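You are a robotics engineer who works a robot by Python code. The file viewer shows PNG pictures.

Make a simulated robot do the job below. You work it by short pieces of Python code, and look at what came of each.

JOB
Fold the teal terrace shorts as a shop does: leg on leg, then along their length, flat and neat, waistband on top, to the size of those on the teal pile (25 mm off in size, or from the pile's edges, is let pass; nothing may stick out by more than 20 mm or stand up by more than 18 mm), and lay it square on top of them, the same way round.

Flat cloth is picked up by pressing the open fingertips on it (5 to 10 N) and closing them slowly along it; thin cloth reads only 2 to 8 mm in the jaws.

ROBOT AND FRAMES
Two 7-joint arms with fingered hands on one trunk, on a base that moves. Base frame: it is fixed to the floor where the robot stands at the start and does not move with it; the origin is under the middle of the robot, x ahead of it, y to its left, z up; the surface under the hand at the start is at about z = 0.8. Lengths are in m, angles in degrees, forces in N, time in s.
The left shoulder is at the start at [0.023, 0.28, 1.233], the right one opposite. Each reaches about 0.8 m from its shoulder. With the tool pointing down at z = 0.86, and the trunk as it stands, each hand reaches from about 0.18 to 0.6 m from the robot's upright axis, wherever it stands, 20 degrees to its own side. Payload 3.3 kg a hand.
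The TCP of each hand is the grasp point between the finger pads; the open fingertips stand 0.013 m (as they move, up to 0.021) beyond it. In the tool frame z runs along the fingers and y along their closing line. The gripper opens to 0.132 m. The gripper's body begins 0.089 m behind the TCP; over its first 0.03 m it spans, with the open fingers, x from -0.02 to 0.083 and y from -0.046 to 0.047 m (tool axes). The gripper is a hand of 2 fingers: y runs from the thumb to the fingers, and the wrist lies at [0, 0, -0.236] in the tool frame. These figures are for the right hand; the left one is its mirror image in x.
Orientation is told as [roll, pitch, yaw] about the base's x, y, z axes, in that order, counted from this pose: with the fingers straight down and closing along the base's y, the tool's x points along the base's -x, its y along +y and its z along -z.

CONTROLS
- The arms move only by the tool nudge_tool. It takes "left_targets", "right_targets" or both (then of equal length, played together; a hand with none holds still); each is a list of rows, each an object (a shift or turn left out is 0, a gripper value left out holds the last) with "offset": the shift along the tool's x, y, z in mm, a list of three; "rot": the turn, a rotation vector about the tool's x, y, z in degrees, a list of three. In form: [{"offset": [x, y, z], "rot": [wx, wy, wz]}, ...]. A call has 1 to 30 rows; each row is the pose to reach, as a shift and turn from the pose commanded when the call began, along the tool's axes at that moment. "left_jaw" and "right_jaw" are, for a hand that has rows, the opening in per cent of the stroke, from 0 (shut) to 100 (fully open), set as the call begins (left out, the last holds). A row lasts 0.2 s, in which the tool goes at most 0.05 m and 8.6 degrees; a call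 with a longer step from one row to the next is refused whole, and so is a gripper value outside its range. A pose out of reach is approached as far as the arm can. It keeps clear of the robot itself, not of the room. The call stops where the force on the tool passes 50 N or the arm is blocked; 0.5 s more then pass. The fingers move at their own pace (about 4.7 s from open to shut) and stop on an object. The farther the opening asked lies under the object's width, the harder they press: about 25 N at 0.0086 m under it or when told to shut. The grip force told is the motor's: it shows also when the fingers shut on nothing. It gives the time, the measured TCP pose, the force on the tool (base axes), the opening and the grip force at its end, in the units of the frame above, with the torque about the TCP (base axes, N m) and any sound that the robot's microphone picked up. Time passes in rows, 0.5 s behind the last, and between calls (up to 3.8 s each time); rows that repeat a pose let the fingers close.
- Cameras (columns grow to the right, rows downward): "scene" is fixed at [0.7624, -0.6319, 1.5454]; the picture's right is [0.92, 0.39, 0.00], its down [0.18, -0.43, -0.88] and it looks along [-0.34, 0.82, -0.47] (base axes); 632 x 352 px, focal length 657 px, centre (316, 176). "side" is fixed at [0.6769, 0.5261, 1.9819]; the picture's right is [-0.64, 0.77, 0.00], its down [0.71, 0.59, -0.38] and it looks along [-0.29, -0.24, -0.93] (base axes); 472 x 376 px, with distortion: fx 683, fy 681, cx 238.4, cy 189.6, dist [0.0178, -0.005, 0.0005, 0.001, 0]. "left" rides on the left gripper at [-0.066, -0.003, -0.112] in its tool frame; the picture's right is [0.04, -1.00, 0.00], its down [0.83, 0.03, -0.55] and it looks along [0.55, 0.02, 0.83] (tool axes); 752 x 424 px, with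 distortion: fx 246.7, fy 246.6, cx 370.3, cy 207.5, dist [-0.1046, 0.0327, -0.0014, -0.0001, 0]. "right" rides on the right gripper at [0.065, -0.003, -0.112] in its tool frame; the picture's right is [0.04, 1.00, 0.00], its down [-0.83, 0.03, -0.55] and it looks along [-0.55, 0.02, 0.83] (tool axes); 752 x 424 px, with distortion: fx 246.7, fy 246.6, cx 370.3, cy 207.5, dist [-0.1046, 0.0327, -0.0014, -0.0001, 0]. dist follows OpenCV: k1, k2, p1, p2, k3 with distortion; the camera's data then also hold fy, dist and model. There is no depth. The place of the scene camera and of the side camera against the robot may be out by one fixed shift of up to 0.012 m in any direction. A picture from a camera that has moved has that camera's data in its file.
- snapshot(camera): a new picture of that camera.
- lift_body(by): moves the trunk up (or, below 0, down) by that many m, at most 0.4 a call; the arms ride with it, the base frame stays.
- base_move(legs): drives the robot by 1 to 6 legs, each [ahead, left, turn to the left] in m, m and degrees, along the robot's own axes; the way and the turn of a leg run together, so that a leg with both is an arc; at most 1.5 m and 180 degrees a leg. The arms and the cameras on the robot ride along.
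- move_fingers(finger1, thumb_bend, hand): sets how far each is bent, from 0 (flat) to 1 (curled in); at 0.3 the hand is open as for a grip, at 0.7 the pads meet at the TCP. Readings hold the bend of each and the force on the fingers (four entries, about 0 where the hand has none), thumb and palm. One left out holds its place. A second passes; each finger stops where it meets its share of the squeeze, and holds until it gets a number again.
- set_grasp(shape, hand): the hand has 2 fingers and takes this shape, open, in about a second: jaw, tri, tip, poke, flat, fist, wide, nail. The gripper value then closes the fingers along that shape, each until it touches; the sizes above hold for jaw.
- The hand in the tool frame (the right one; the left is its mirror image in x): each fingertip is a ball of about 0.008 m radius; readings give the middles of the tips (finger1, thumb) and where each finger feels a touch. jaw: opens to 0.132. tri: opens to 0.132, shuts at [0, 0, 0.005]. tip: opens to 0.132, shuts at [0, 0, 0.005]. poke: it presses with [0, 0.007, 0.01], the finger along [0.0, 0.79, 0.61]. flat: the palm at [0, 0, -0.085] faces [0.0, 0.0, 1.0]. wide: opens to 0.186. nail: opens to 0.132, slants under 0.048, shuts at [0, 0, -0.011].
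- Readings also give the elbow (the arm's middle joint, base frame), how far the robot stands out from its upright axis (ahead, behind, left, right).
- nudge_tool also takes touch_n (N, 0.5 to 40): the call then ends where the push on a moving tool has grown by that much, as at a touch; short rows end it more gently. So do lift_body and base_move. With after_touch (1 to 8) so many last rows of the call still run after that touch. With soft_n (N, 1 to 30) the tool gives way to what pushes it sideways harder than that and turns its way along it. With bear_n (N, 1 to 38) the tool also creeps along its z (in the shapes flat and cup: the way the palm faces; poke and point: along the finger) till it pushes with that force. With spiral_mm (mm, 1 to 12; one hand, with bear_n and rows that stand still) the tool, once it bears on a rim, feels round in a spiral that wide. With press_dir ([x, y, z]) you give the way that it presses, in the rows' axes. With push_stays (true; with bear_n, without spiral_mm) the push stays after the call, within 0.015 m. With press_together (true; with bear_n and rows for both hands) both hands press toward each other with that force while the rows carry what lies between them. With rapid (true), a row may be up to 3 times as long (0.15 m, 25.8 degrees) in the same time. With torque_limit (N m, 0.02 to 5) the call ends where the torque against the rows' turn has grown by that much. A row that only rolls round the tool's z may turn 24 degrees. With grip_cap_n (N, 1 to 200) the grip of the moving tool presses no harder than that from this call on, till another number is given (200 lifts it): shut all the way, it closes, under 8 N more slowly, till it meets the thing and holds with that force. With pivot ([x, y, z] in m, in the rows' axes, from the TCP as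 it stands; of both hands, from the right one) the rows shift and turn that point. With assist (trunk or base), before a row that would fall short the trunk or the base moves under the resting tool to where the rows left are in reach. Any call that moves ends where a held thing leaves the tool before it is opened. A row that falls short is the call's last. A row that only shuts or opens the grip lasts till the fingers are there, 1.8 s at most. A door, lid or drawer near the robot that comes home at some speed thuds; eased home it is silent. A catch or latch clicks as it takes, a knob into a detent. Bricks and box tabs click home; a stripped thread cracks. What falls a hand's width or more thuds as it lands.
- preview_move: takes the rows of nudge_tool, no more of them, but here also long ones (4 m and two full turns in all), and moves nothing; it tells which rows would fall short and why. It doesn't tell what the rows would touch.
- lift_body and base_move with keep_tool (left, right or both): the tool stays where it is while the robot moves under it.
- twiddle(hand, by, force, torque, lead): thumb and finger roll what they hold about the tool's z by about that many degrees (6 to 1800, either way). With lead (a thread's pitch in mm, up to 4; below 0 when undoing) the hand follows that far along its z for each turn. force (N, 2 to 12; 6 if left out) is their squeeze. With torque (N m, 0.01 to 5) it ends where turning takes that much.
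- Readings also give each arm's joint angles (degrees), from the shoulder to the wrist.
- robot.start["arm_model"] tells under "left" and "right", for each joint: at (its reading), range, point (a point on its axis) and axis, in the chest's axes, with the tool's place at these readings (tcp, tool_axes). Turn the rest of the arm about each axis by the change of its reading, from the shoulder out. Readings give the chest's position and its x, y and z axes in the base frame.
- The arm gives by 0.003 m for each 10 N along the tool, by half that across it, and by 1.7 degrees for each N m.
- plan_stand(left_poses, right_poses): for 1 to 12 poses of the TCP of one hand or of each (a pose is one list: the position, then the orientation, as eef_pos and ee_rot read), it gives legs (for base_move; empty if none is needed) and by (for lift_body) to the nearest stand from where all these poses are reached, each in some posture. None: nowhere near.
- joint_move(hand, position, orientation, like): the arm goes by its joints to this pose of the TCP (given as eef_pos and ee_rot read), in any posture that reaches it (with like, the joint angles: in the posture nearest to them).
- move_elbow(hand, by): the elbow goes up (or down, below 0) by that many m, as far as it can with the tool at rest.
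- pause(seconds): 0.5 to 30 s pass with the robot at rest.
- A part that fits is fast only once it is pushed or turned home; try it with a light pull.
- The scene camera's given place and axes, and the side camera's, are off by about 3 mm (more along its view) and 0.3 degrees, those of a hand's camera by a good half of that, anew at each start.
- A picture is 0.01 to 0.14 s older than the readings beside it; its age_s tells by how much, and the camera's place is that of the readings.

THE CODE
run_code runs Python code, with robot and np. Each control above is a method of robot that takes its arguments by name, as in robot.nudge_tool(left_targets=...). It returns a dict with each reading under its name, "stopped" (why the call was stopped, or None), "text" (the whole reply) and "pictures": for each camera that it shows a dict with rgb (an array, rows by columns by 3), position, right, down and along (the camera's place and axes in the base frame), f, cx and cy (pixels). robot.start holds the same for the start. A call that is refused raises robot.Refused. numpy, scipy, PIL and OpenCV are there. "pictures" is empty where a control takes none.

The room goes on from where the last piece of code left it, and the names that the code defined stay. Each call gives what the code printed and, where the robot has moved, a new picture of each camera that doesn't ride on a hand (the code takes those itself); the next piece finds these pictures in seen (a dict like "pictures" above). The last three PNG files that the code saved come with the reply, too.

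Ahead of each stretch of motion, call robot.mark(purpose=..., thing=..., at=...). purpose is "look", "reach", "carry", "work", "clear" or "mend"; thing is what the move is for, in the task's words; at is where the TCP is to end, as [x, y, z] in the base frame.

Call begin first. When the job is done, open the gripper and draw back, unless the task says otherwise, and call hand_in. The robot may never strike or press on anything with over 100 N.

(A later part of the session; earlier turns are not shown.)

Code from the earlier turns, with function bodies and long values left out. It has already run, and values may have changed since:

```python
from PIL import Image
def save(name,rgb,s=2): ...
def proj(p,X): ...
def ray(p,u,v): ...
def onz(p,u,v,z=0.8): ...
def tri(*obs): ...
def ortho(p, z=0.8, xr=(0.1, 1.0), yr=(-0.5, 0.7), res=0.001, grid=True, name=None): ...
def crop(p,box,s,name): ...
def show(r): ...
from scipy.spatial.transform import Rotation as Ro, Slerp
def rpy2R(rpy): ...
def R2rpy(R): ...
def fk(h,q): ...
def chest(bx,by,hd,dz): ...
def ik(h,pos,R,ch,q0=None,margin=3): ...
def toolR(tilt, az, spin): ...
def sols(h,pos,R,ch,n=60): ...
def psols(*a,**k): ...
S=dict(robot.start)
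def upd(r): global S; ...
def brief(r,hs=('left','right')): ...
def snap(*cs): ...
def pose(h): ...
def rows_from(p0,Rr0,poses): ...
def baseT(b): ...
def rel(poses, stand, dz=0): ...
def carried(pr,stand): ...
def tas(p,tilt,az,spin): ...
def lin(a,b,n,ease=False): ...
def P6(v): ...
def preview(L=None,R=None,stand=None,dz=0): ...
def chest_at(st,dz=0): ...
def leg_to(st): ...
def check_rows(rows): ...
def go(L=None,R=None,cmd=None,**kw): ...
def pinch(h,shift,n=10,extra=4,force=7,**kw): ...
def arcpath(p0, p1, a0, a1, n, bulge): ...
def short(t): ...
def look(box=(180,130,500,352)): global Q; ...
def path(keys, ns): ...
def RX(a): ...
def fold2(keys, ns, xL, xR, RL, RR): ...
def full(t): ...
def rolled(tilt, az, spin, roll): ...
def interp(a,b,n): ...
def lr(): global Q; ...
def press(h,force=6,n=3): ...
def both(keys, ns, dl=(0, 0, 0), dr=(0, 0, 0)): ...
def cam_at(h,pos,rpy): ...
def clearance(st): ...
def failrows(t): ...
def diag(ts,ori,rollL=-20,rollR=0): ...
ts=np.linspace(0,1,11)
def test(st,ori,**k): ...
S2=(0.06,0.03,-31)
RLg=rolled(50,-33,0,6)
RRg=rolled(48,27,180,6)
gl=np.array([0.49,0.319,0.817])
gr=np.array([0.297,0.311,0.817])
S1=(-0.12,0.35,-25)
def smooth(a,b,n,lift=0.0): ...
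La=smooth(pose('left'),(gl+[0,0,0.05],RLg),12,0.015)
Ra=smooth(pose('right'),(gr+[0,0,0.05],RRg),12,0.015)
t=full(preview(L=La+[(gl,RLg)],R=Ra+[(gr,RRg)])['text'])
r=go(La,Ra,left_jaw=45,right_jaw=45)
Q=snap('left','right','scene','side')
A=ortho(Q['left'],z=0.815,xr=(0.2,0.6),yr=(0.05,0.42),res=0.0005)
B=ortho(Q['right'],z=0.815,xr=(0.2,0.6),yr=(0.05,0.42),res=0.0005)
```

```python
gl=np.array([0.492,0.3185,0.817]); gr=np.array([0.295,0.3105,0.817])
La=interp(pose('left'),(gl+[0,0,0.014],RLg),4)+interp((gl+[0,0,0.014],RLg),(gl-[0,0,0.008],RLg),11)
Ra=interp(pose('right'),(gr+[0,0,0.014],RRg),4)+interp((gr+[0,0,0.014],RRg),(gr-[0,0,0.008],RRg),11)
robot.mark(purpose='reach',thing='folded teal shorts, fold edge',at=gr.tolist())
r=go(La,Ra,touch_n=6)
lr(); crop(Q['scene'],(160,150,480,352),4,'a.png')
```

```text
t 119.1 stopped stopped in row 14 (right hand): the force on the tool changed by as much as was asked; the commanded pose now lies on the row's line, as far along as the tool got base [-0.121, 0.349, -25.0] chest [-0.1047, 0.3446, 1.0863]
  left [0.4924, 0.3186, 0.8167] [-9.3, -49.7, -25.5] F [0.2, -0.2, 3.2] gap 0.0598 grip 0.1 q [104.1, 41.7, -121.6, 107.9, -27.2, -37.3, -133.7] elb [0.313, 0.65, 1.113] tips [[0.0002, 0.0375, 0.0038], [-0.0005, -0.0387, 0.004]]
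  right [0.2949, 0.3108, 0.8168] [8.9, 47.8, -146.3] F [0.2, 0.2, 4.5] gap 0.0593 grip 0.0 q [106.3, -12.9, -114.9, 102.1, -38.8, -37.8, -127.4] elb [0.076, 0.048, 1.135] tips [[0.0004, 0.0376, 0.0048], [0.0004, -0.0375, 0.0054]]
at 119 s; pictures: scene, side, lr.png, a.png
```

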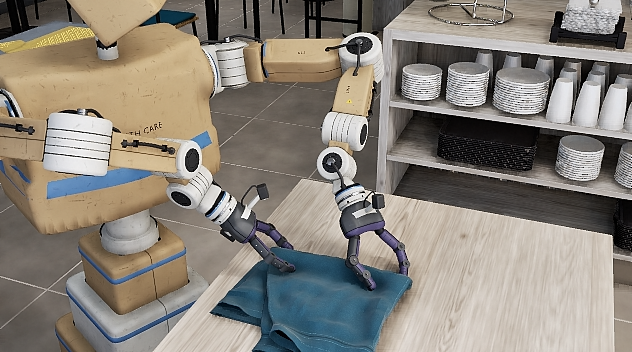

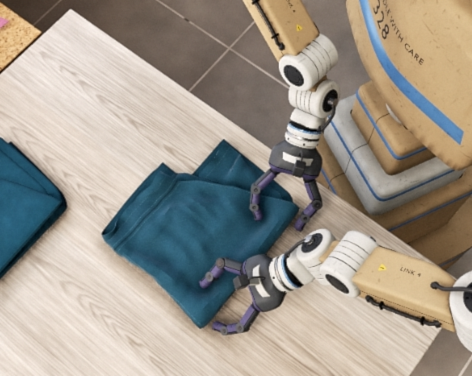

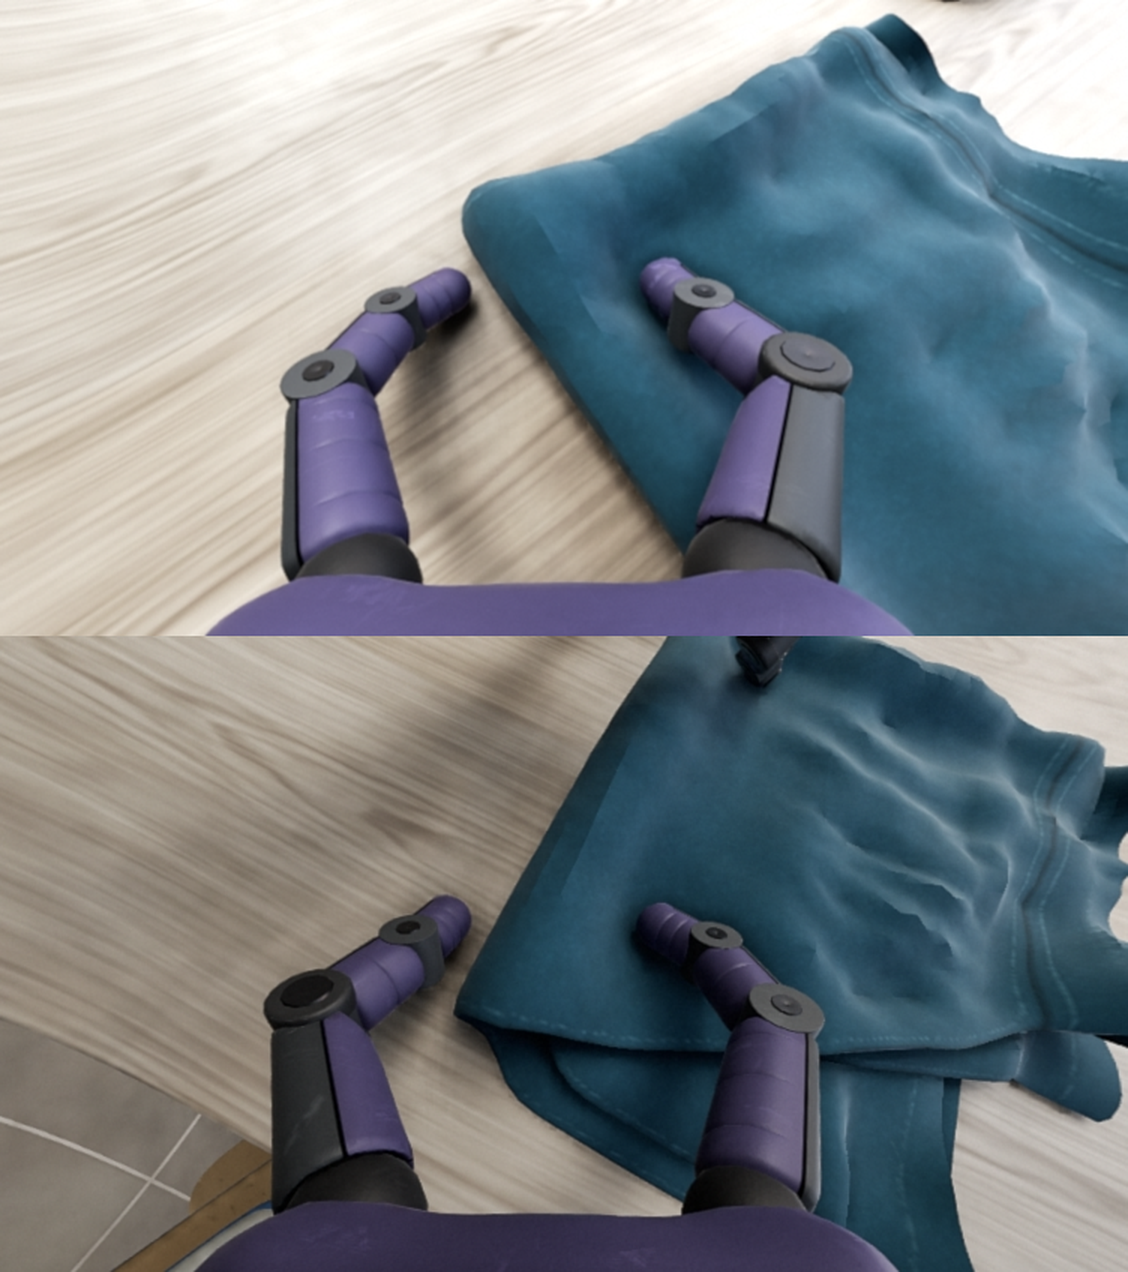

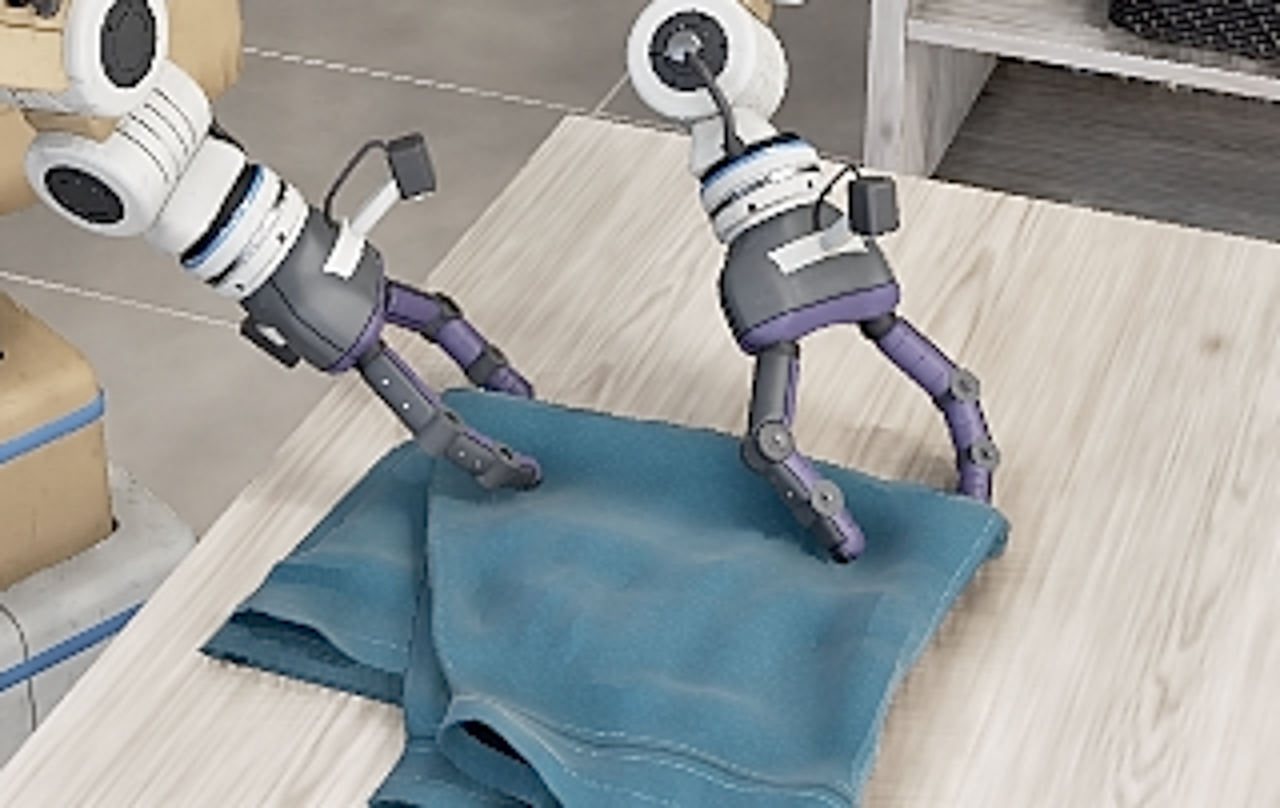

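```python
robot.mark(purpose='reach',thing='folded teal shorts, fold edge',at=[0.305,0.291,0.815])
r=pinch('right',[0.010,-0.020,0],n=11)
lr(); Image.open('lr.png').crop((0,636,1128,1272)).save('c.png')
r=pinch('left',[-0.0125,-0.019,0],n=11)
lr(); crop(Q['scene'],(160,150,480,352),4,'a.png')
```

```text
t 122.5 stopped None base [-0.121, 0.349, -25.0] chest [-0.1043, 0.3446, 1.0864]
  left [0.492, 0.3183, 0.8167] [-9.5, -49.6, -25.4] F [0.1, 0.1, 2.3] gap 0.06 grip 0.1 q [104.1, 41.8, -121.5, 108.0, -27.2, -37.2, -133.5] elb [0.313, 0.651, 1.113] tips [[0.0002, 0.0375, 0.0038], [0.0001, -0.038, 0.004]]
  right [0.3058, 0.2909, 0.8178] [9.0, 47.9, -146.2] F [1.5, 1.4, 6.4] gap 0.0087 grip 24.6 q [106.7, -9.4, -116.5, 102.1, -35.1, -36.4, -131.4] elb [0.073, 0.03, 1.137] tips [[0.0002, 0.0146, 0.0041], [-0.0004, -0.0059, 0.0047]]
[0.0, 0.0, 0.0, 0.0, 0.0, 0.0]
t 126.0 stopped None base [-0.121, 0.349, -25.0] chest [-0.1053, 0.3444, 1.0865]
  left [0.479, 0.298, 0.8164] [-10.1, -49.9, -25.0] F [-0.5, -1.9, 7.9] gap 0.0156 grip 24.8 q [103.1, 38.1, -120.1, 108.2, -29.5, -39.8, -129.8] elb [0.317, 0.632, 1.111] tips [[0.0006, 0.0023, 0.0019], [-0.0003, -0.0179, 0.0029]]
  right [0.3054, 0.2904, 0.8176] [9.1, 47.9, -146.2] F [1.9, 1.4, 7.2] gap 0.009 grip 25.1 q [106.6, -9.4, -116.6, 102.0, -35.0, -36.3, -131.6] elb [0.073, 0.03, 1.136] tips [[0.0002, 0.0146, 0.0041], [-0.0004, -0.0059, 0.0047]]
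[0.0, 0.0, 0.1, 0.0, 0.0, 0.1]
at 127 s; pictures: scene, side, c.png, lr.png, a.png
```

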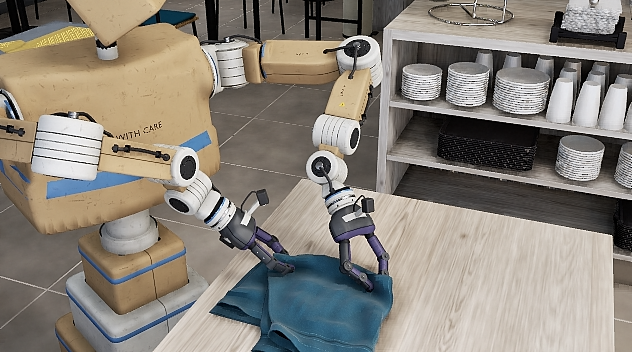

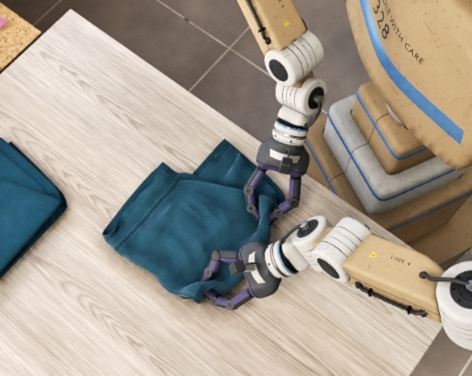

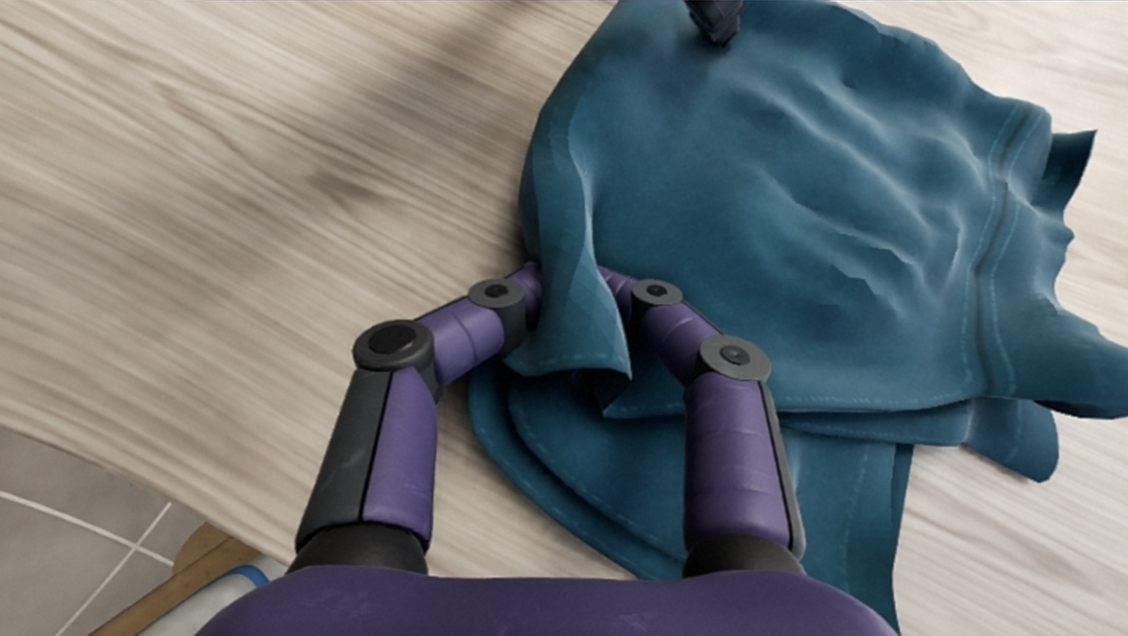

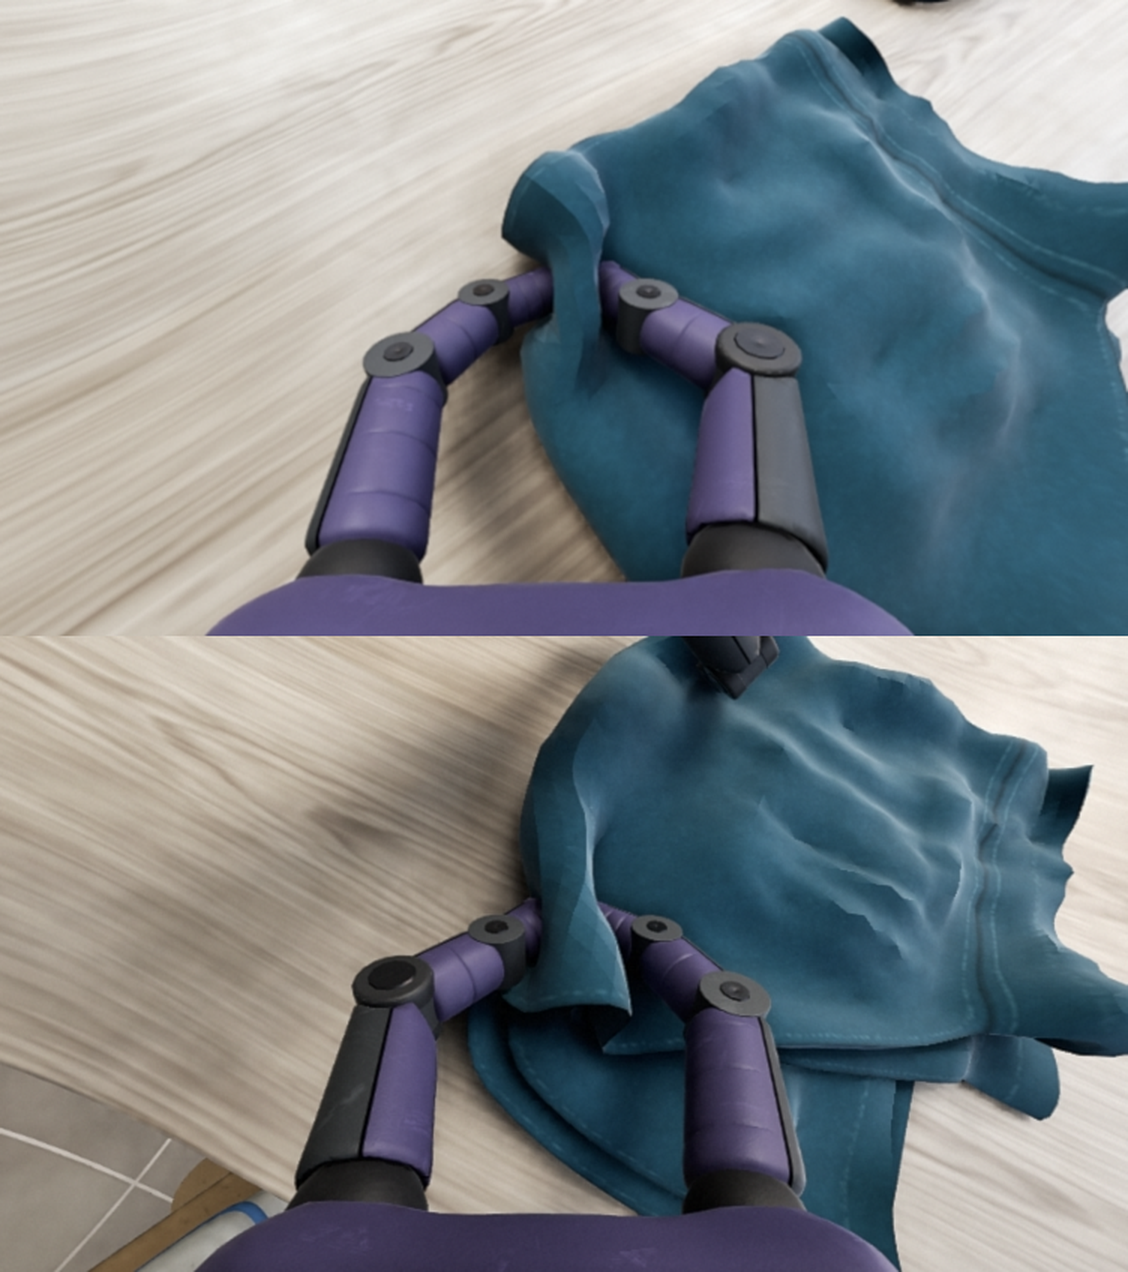

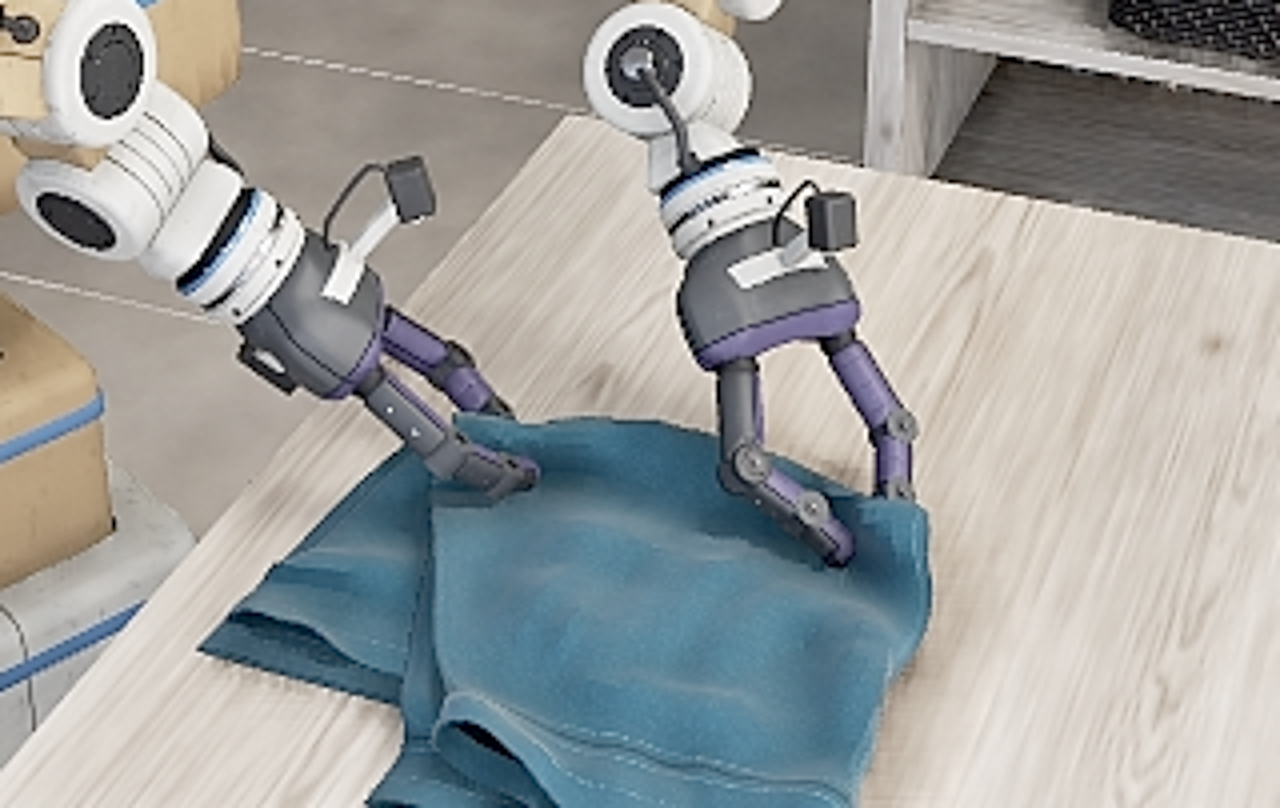

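```python
GL=pose('left'); GR=pose('right')
def dest(G,ang=3.0,to=(0.802,0.002),dz=0.029):
    Rz=Ro.from_euler('z',ang,degrees=True).as_matrix()
    return Rz@(G[0]-[0.54,0.335,0])+[to[0],to[1],dz],Rz@G[1]
DL,DR=dest(GL),dest(GR); print(DL[0],DR[0])
Lb,Rb=both([[0,-0.008,0.025,0],[0,-0.035,0.075,0]],[4,5])
t=full(preview(L=Lb,R=Rb)['text']); print(t); assert 'every' in t
robot.mark(purpose='carry',thing='folded teal shorts',at=DR[0].round(3).tolist())
r=go(Lb,Rb)
lr(); crop(Q['scene'],(160,120,480,352),4,'a.png'); crop(Q['side'],(60,100,360,376),4,'b.png')
```

```text
[ 0.74302003 -0.03814179  0.8454    ] [ 0.57005569 -0.05481689  0.8466    ]
every row is in reach
t 129.5 stopped None base [-0.121, 0.3491, -24.9] chest [-0.1041, 0.3437, 1.0863]
  left [0.4797, 0.2638, 0.8878] [-9.4, -49.6, -25.5] F [-0.2, -0.7, -0.7] gap 0.015 grip 24.9 q [111.7, 32.0, -113.1, 106.2, -45.9, -32.5, -117.6] elb [0.312, 0.603, 1.155] tips [[0.0006, 0.0023, 0.0019], [0.0001, -0.017, 0.003]]
  right [0.3051, 0.2557, 0.8908] [8.9, 47.6, -146.3] F [0.9, 0.5, 1.0] gap 0.0085 grip 25.1 q [116.7, -0.6, -109.8, 109.2, -40.8, -27.8, -128.3] elb [0.049, -0.006, 1.19] tips [[-0.0001, 0.0144, 0.0039], [-0.0004, -0.0059, 0.0047]]
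at 130 s; pictures: scene, side, lr.png, a.png, b.png
```

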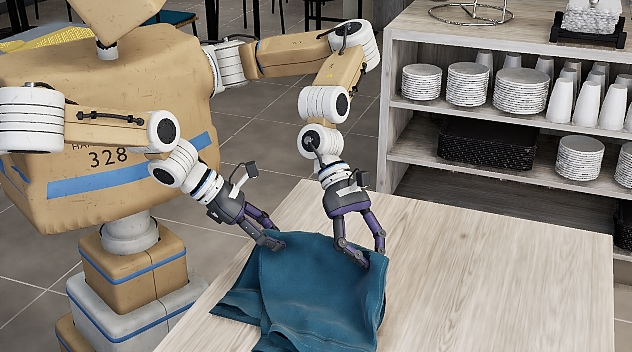

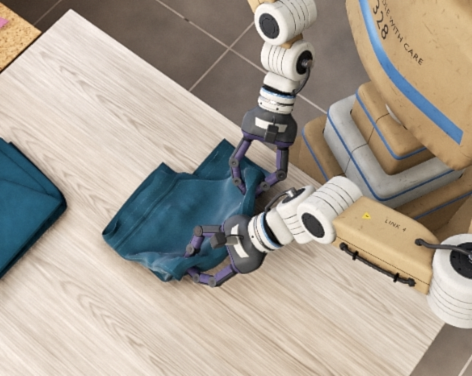

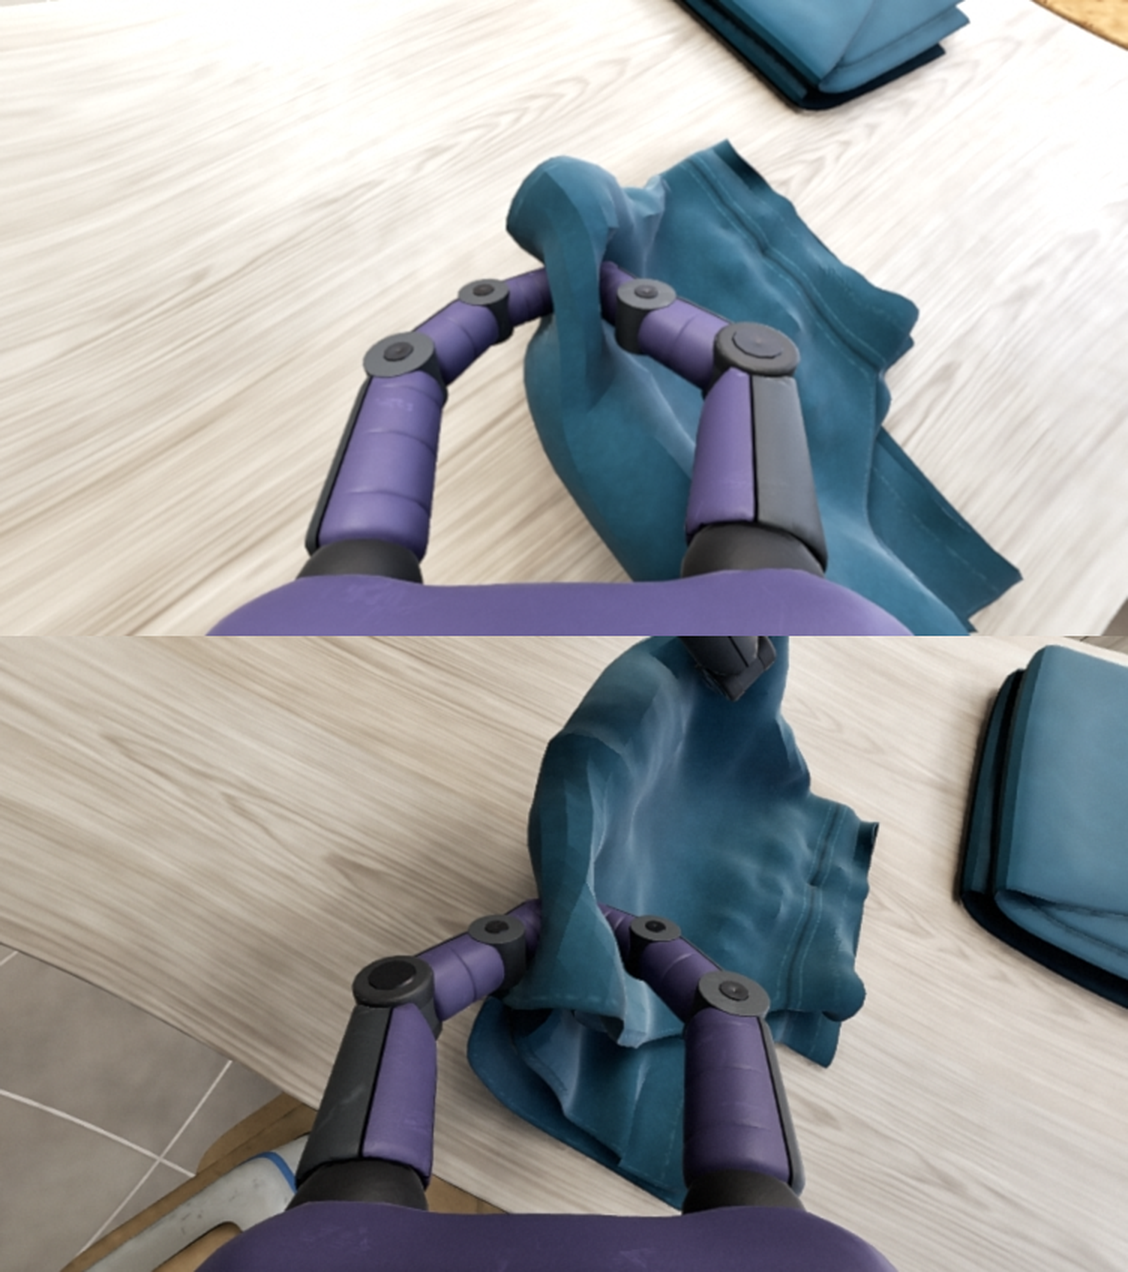

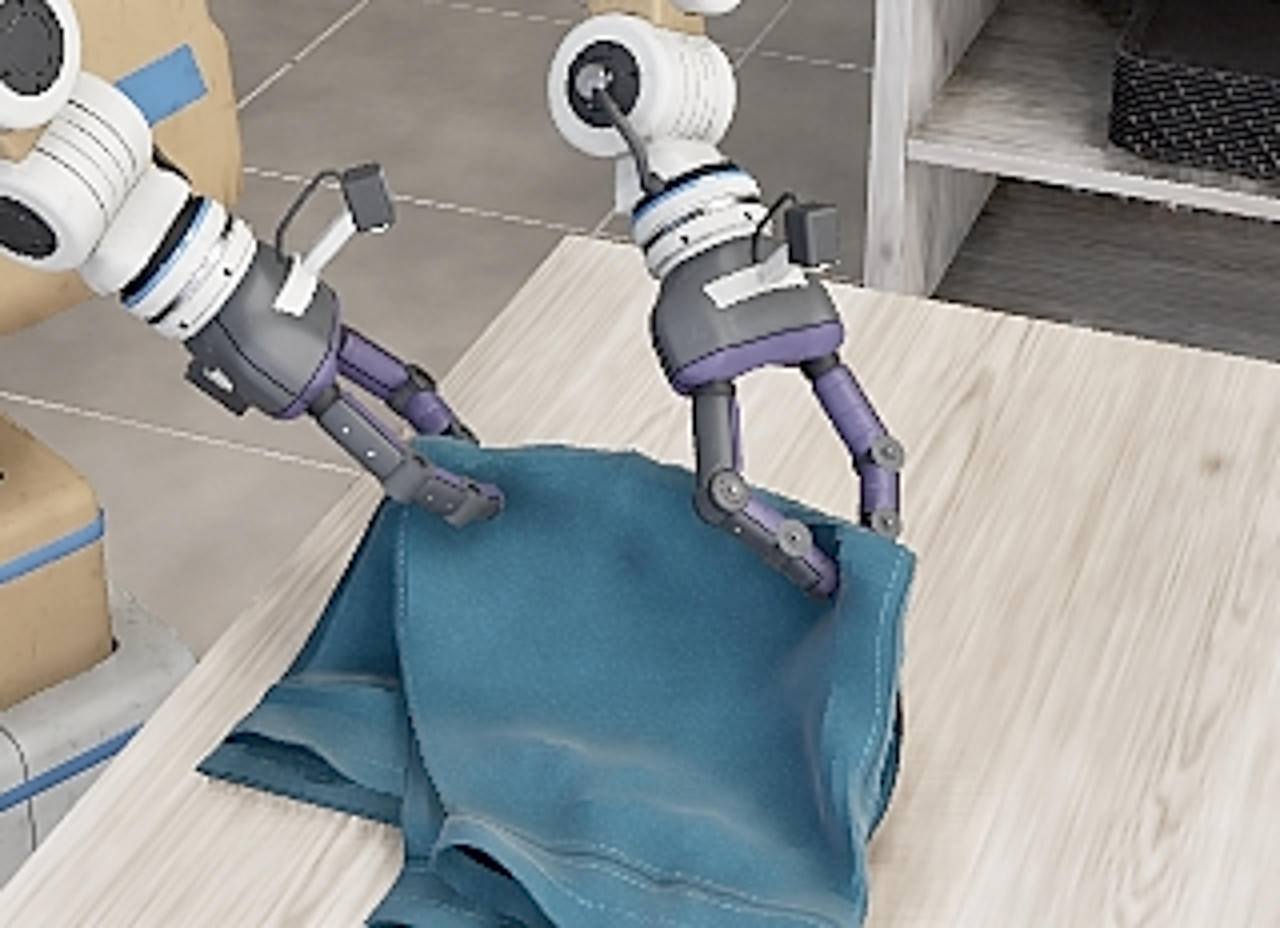

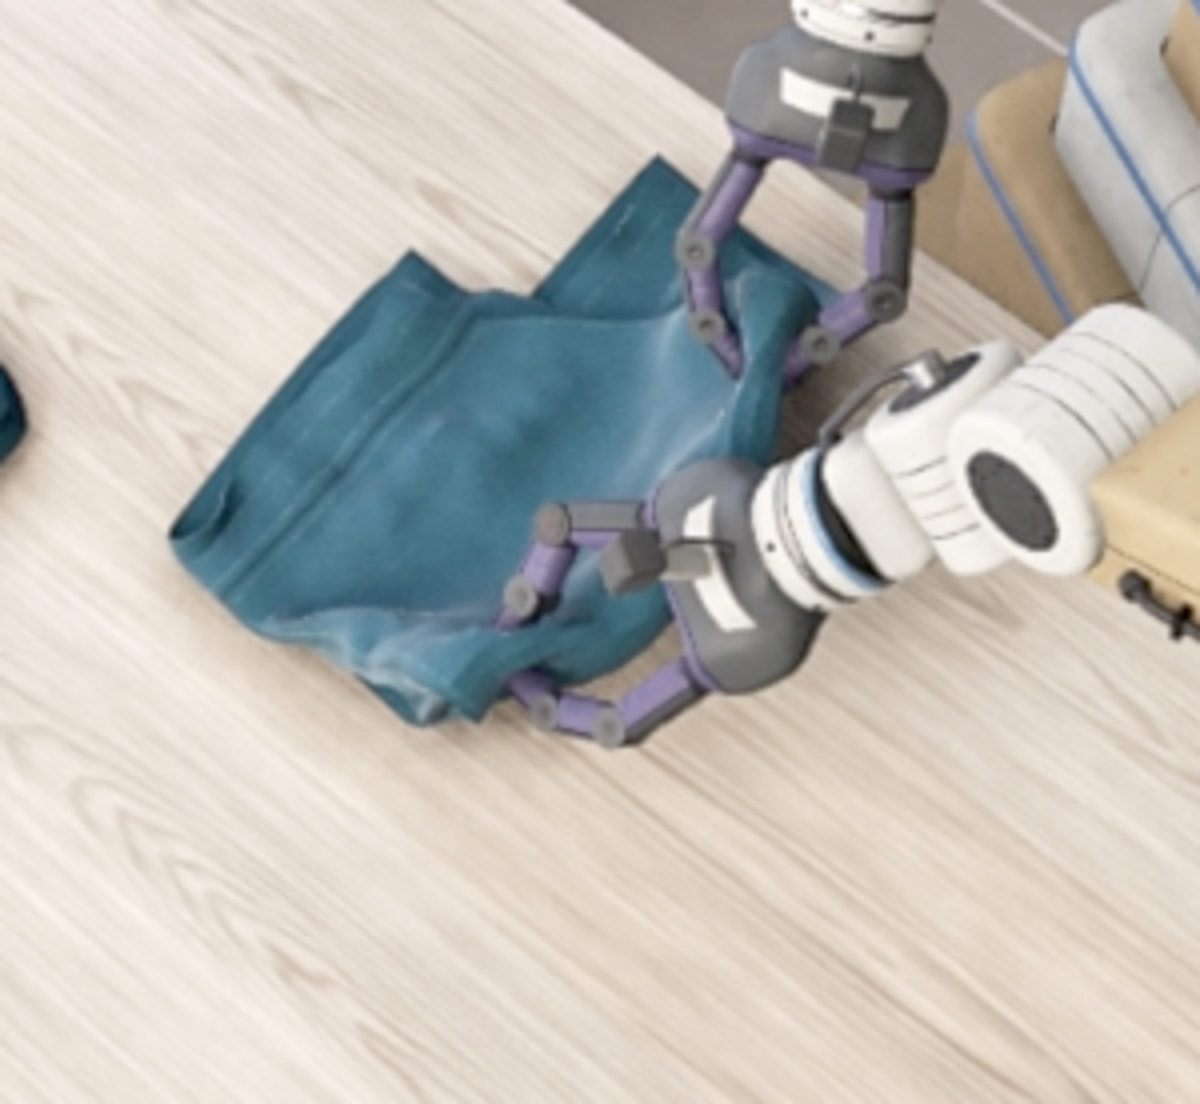

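```python
def drape(t,rollL=-25,rollR=-8,D=None):
    # t=0: hanging clear over the pile's waistband end; t=1: laid down
    dl,dr=D or (DL,DR)
    dy=-0.24*(1-t); dz=0.235*(1-t); off=np.array([-0.052*dy,dy,dz]); k=min(1,1.5*(1-t))
    return (dl[0]+off,RX(rollL*k)@dl[1]),(dr[0]+off,RX(rollR*k)@dr[1])
TL,TR=drape(0); TL=(TL[0]+[0,0,0.02],TL[1]); TR=(TR[0]+[0,0,0.02],TR[1])
EL=rel([TL],S2)[0]; ER=rel([TR],S2)[0]; print(TL[0],TR[0],EL[0],ER[0])
def spline(poses,ns):
    from scipy.interpolate import PchipInterpolator
    t=np.r_[0,np.cumsum(ns)]; R0_=poses[0][1]
    V=np.array([np.r_[p,Ro.from_matrix(R@R0_.T).as_rotvec()] for p,R in poses]); f=PchipInterpolator(t,V)
    return [(f(i)[:3],Ro.from_rotvec(f(i)[3:]).as_matrix()@R0_) for i in range(1,t[-1]+1)]
def liftpath(ns):
    ML=(GL[0]+[0.01,-0.125,0.225],RX(-12)@GL[1]); MR=(GR[0]+[0.01,-0.125,0.225],RX(-5)@GR[1])
    return spline([pose('left'),ML,EL],ns),spline([pose('right'),MR,ER],ns)
La,Ra=liftpath([6,6])
dd=[drape(t) for t in np.linspace(0,1,12)]
print(failrows(preview(L=La+rel([d[0] for d in dd],S2),R=Ra+rel([d[1] for d in dd],S2))['text']))
La,Ra=liftpath([11,12]); print(check_rows(rows_from(*pose('left'),La)),[round(float(np.linalg.norm(a[0]-b[0])),4) for a,b in zip(La,Ra)][::4])
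lg=leg_to(S2); print(lg)
def along(lg,n=20):
    t0,B0=baseT(S['robot x, y, heading']); out=[]
    for s in np.linspace(0.05,1,n):
        th=np.radians(lg[2])*s; V=np.array([[np.sin(th),-(1-np.cos(th))],[1-np.cos(th),np.sin(th)]])/th
        d=B0[:2,:2]@V@(np.array(lg[:2])*s); out.append((t0[0]+d[0],t0[1]+d[1],S['robot x, y, heading'][2]+lg[2]*s))
    return out
print([clearance(s) for s in along(lg,8)],max(s[0] for s in along(lg)))
```

```text
[ 0.75550003 -0.27814179  1.1004    ] [ 0.58253569 -0.29481689  1.1016    ] [0.60330647 0.11660959 1.1004    ] [0.43309343 0.08164901 1.1016    ]
{}
[20.6  1.5] [0.1748, 0.1744, 0.174, 0.1736, 0.1732, 0.1733]
[0.3096, -0.1971, -6.1]
[np.float64(0.114), np.float64(0.136), np.float64(0.159), np.float64(0.183), np.float64(0.182), np.float64(0.134), np.float64(0.086), np.float64(0.042)] 0.060020848655311404
at 130 s; pictures: scene, side
```

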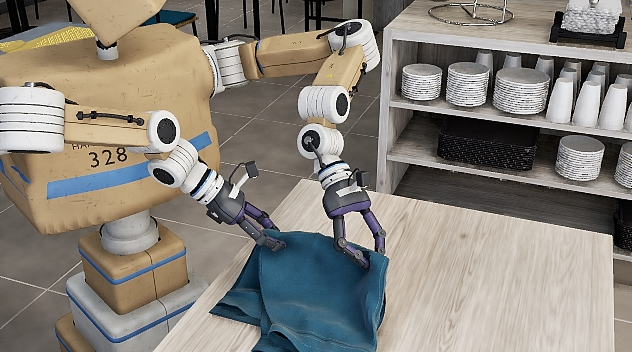

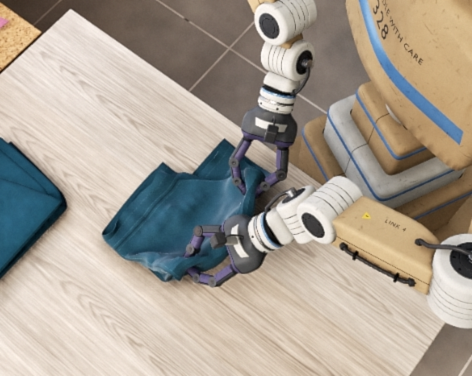

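```python
robot.mark(purpose='carry',thing='folded teal shorts',at=DR[0].round(3).tolist())
r=go(La,Ra)
lr(); crop(Q['scene'],(180,60,632,352),3,'a.png'); crop(Q['side'],(0,100,300,376),4,'b.png')
```

```text
t 135.2 stopped None base [-0.121, 0.349, -25.0] chest [-0.1035, 0.3425, 1.0865]
  left [0.603, 0.1153, 1.0996] [-50.6, -53.0, 16.0] F [-0.4, -0.9, -1.0] gap 0.015 grip 25.4 q [115.1, 4.2, -103.7, 42.2, -36.1, -6.9, -121.8] elb [0.275, 0.468, 1.186] tips [[-0.0006, 0.0028, 0.0012], [0.0001, -0.017, 0.003]]
  right [0.4333, 0.0817, 1.1013] [18.0, 42.9, -130.7] F [0.5, 0.4, 0.9] gap 0.0085 grip 25.1 q [132.2, 2.0, -121.6, 51.7, -33.4, 38.1, -166.5] elb [0.011, -0.006, 1.256] tips [[-0.0001, 0.0144, 0.0039], [-0.0004, -0.0059, 0.0047]]
at 136 s; pictures: scene, side, lr.png, a.png, b.png
```

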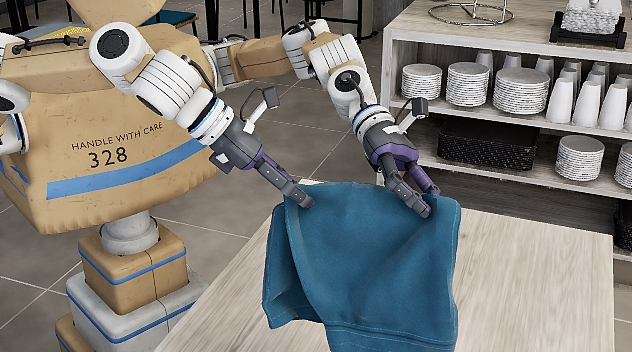

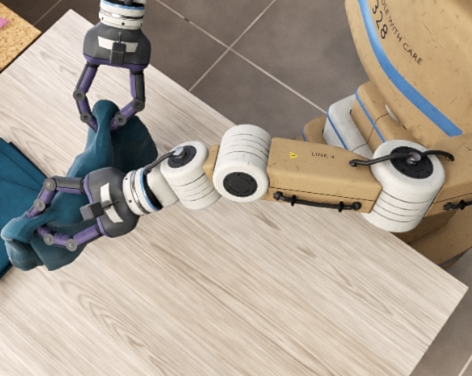

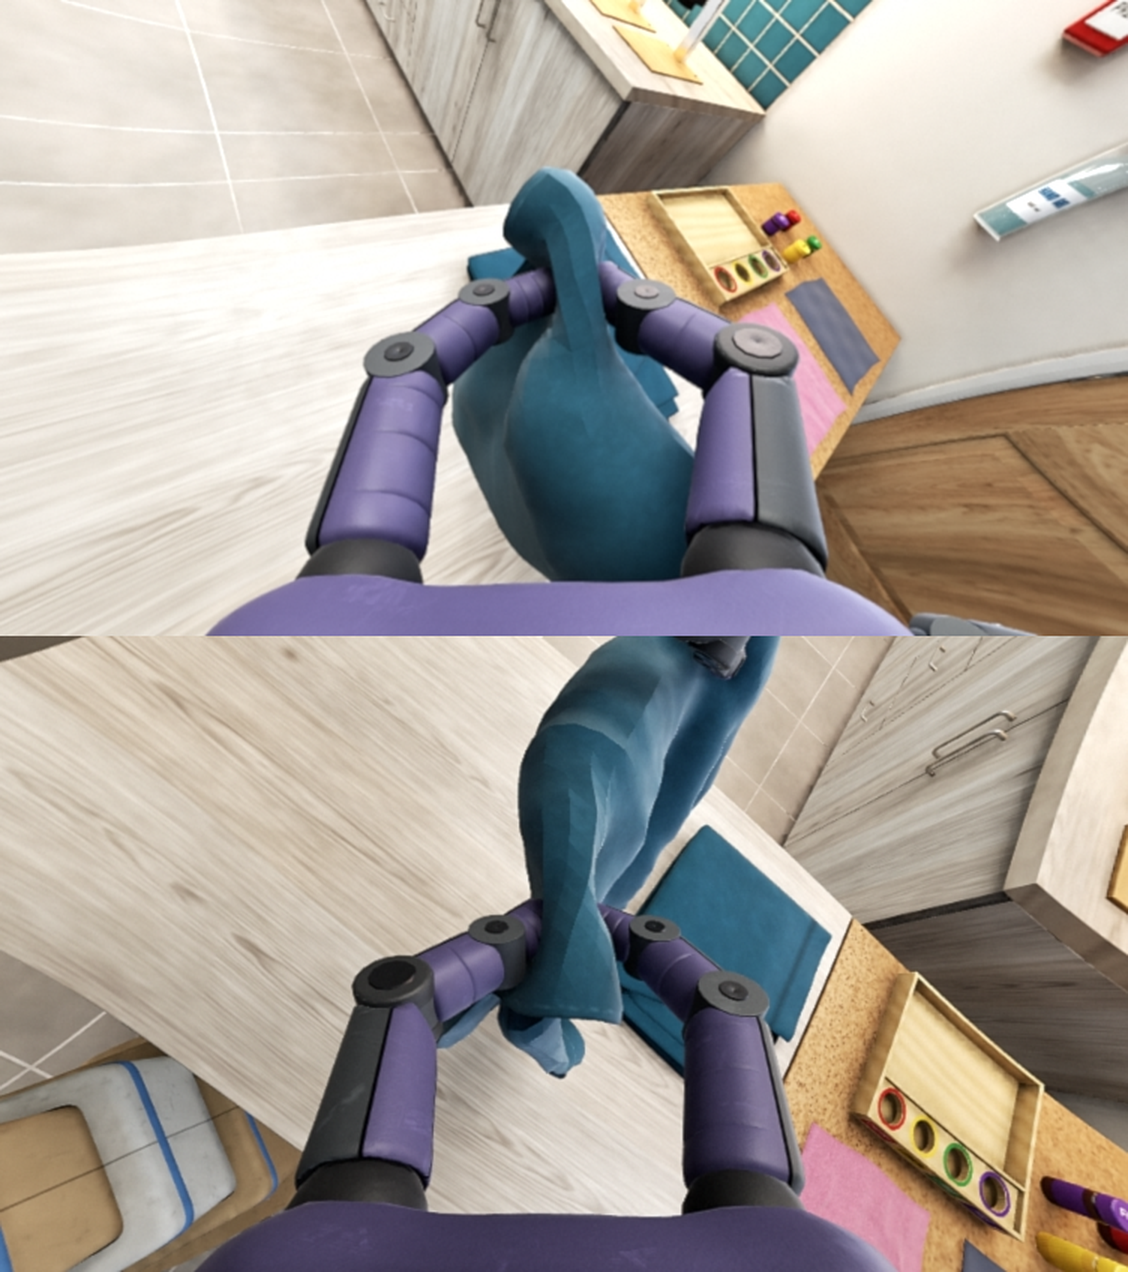

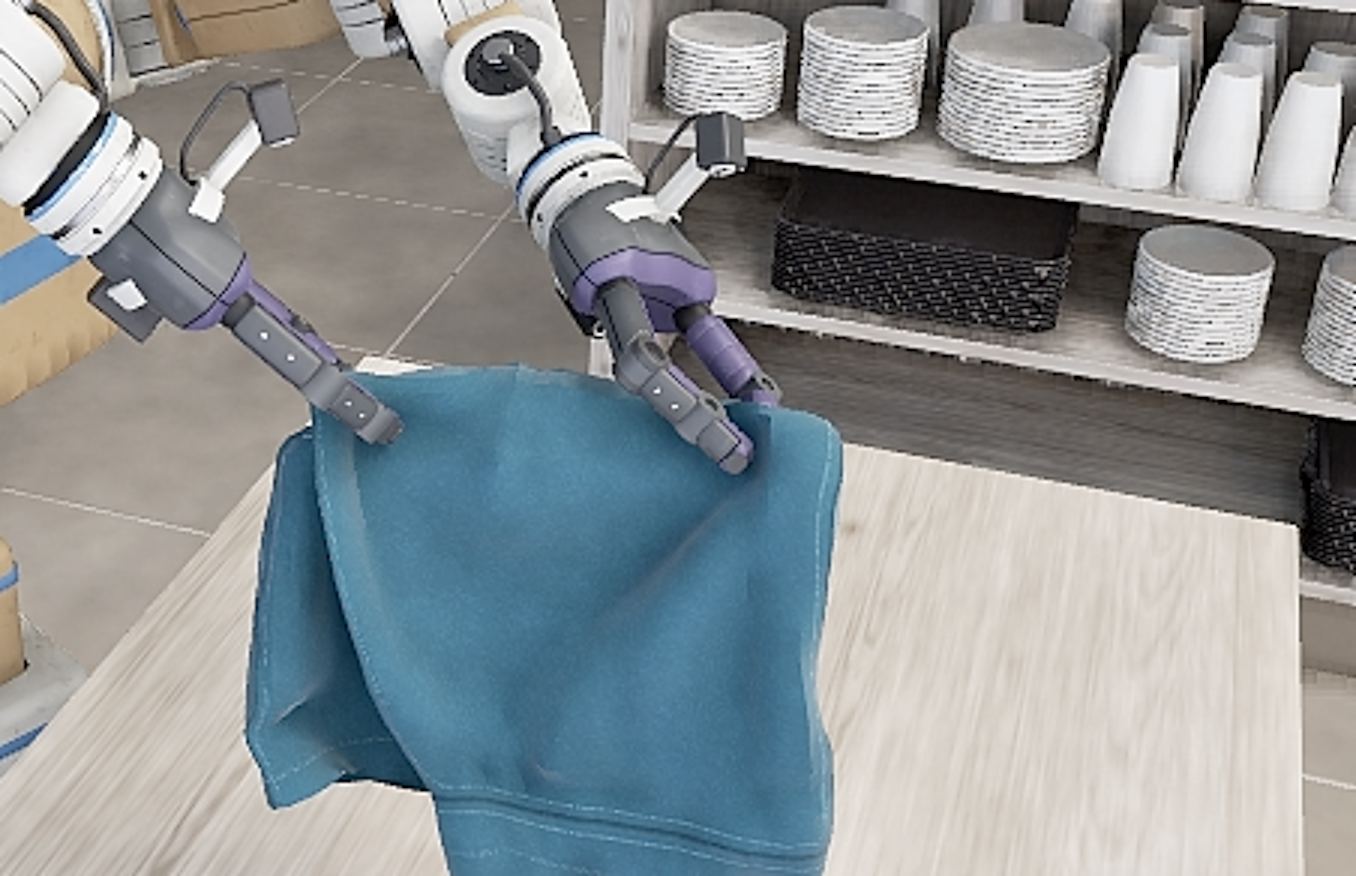

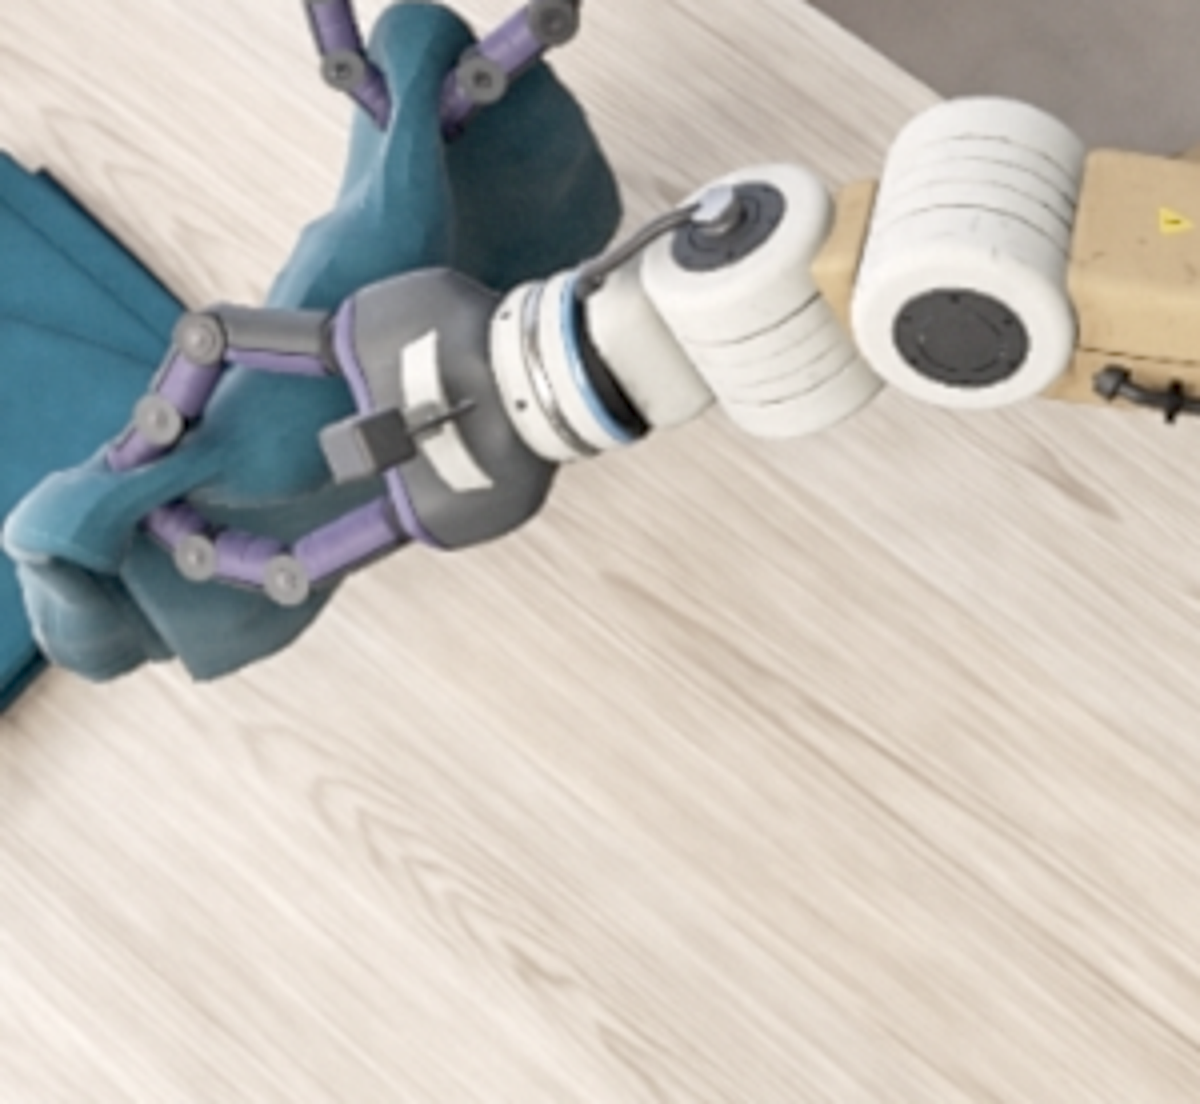

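```python
def ony(p,u,v,y):
    o,d=ray(p,u,v); return (o+d*(y-o[1])/d[1]).round(3)
print('seam',ony(Q['scene'],395,337,0.09),'hem corner',ony(Q['scene'],271.7,329.3,0.07))
assert ony(Q['scene'],395,337,0.09)[2]-0.045>0.84
robot.mark(purpose='carry',thing='folded teal shorts',at=DR[0].round(3).tolist())
r=robot.base_move(legs=[leg_to(S2)]); brief(r)
lr()
dd=[drape(t) for t in np.linspace(0,1,12)]
print(failrows(preview(L=[d[0] for d in dd],R=[d[1] for d in dd])['text']))
```

```text
seam [0.586 0.09  0.892] hem corner [0.395 0.07  0.859]
t 140.0 stopped None base [0.0547, 0.0324, -30.9] chest [0.0717, 0.0253, 1.0864]
  left [0.7515, -0.2712, 1.099] [-50.5, -53.0, 10.1] F [-0.3, -0.6, -0.9] gap 0.0147 grip 24.7 q [115.1, 4.4, -103.7, 42.7, -36.2, -7.1, -121.7] elb [0.461, 0.113, 1.186] tips [[-0.0006, 0.0028, 0.0012], [0.0001, -0.017, 0.003]]
  right [0.5794, -0.2883, 1.1009] [18.0, 42.9, -136.5] F [0.9, 0.5, 0.7] gap 0.0085 grip 25.6 q [132.2, 2.0, -121.6, 51.8, -33.4, 38.0, -166.5] elb [0.151, -0.333, 1.256] tips [[-0.0001, 0.0144, 0.0039], [-0.0004, -0.0059, 0.0047]]
{}
at 142 s; pictures: scene, side, lr.png
```

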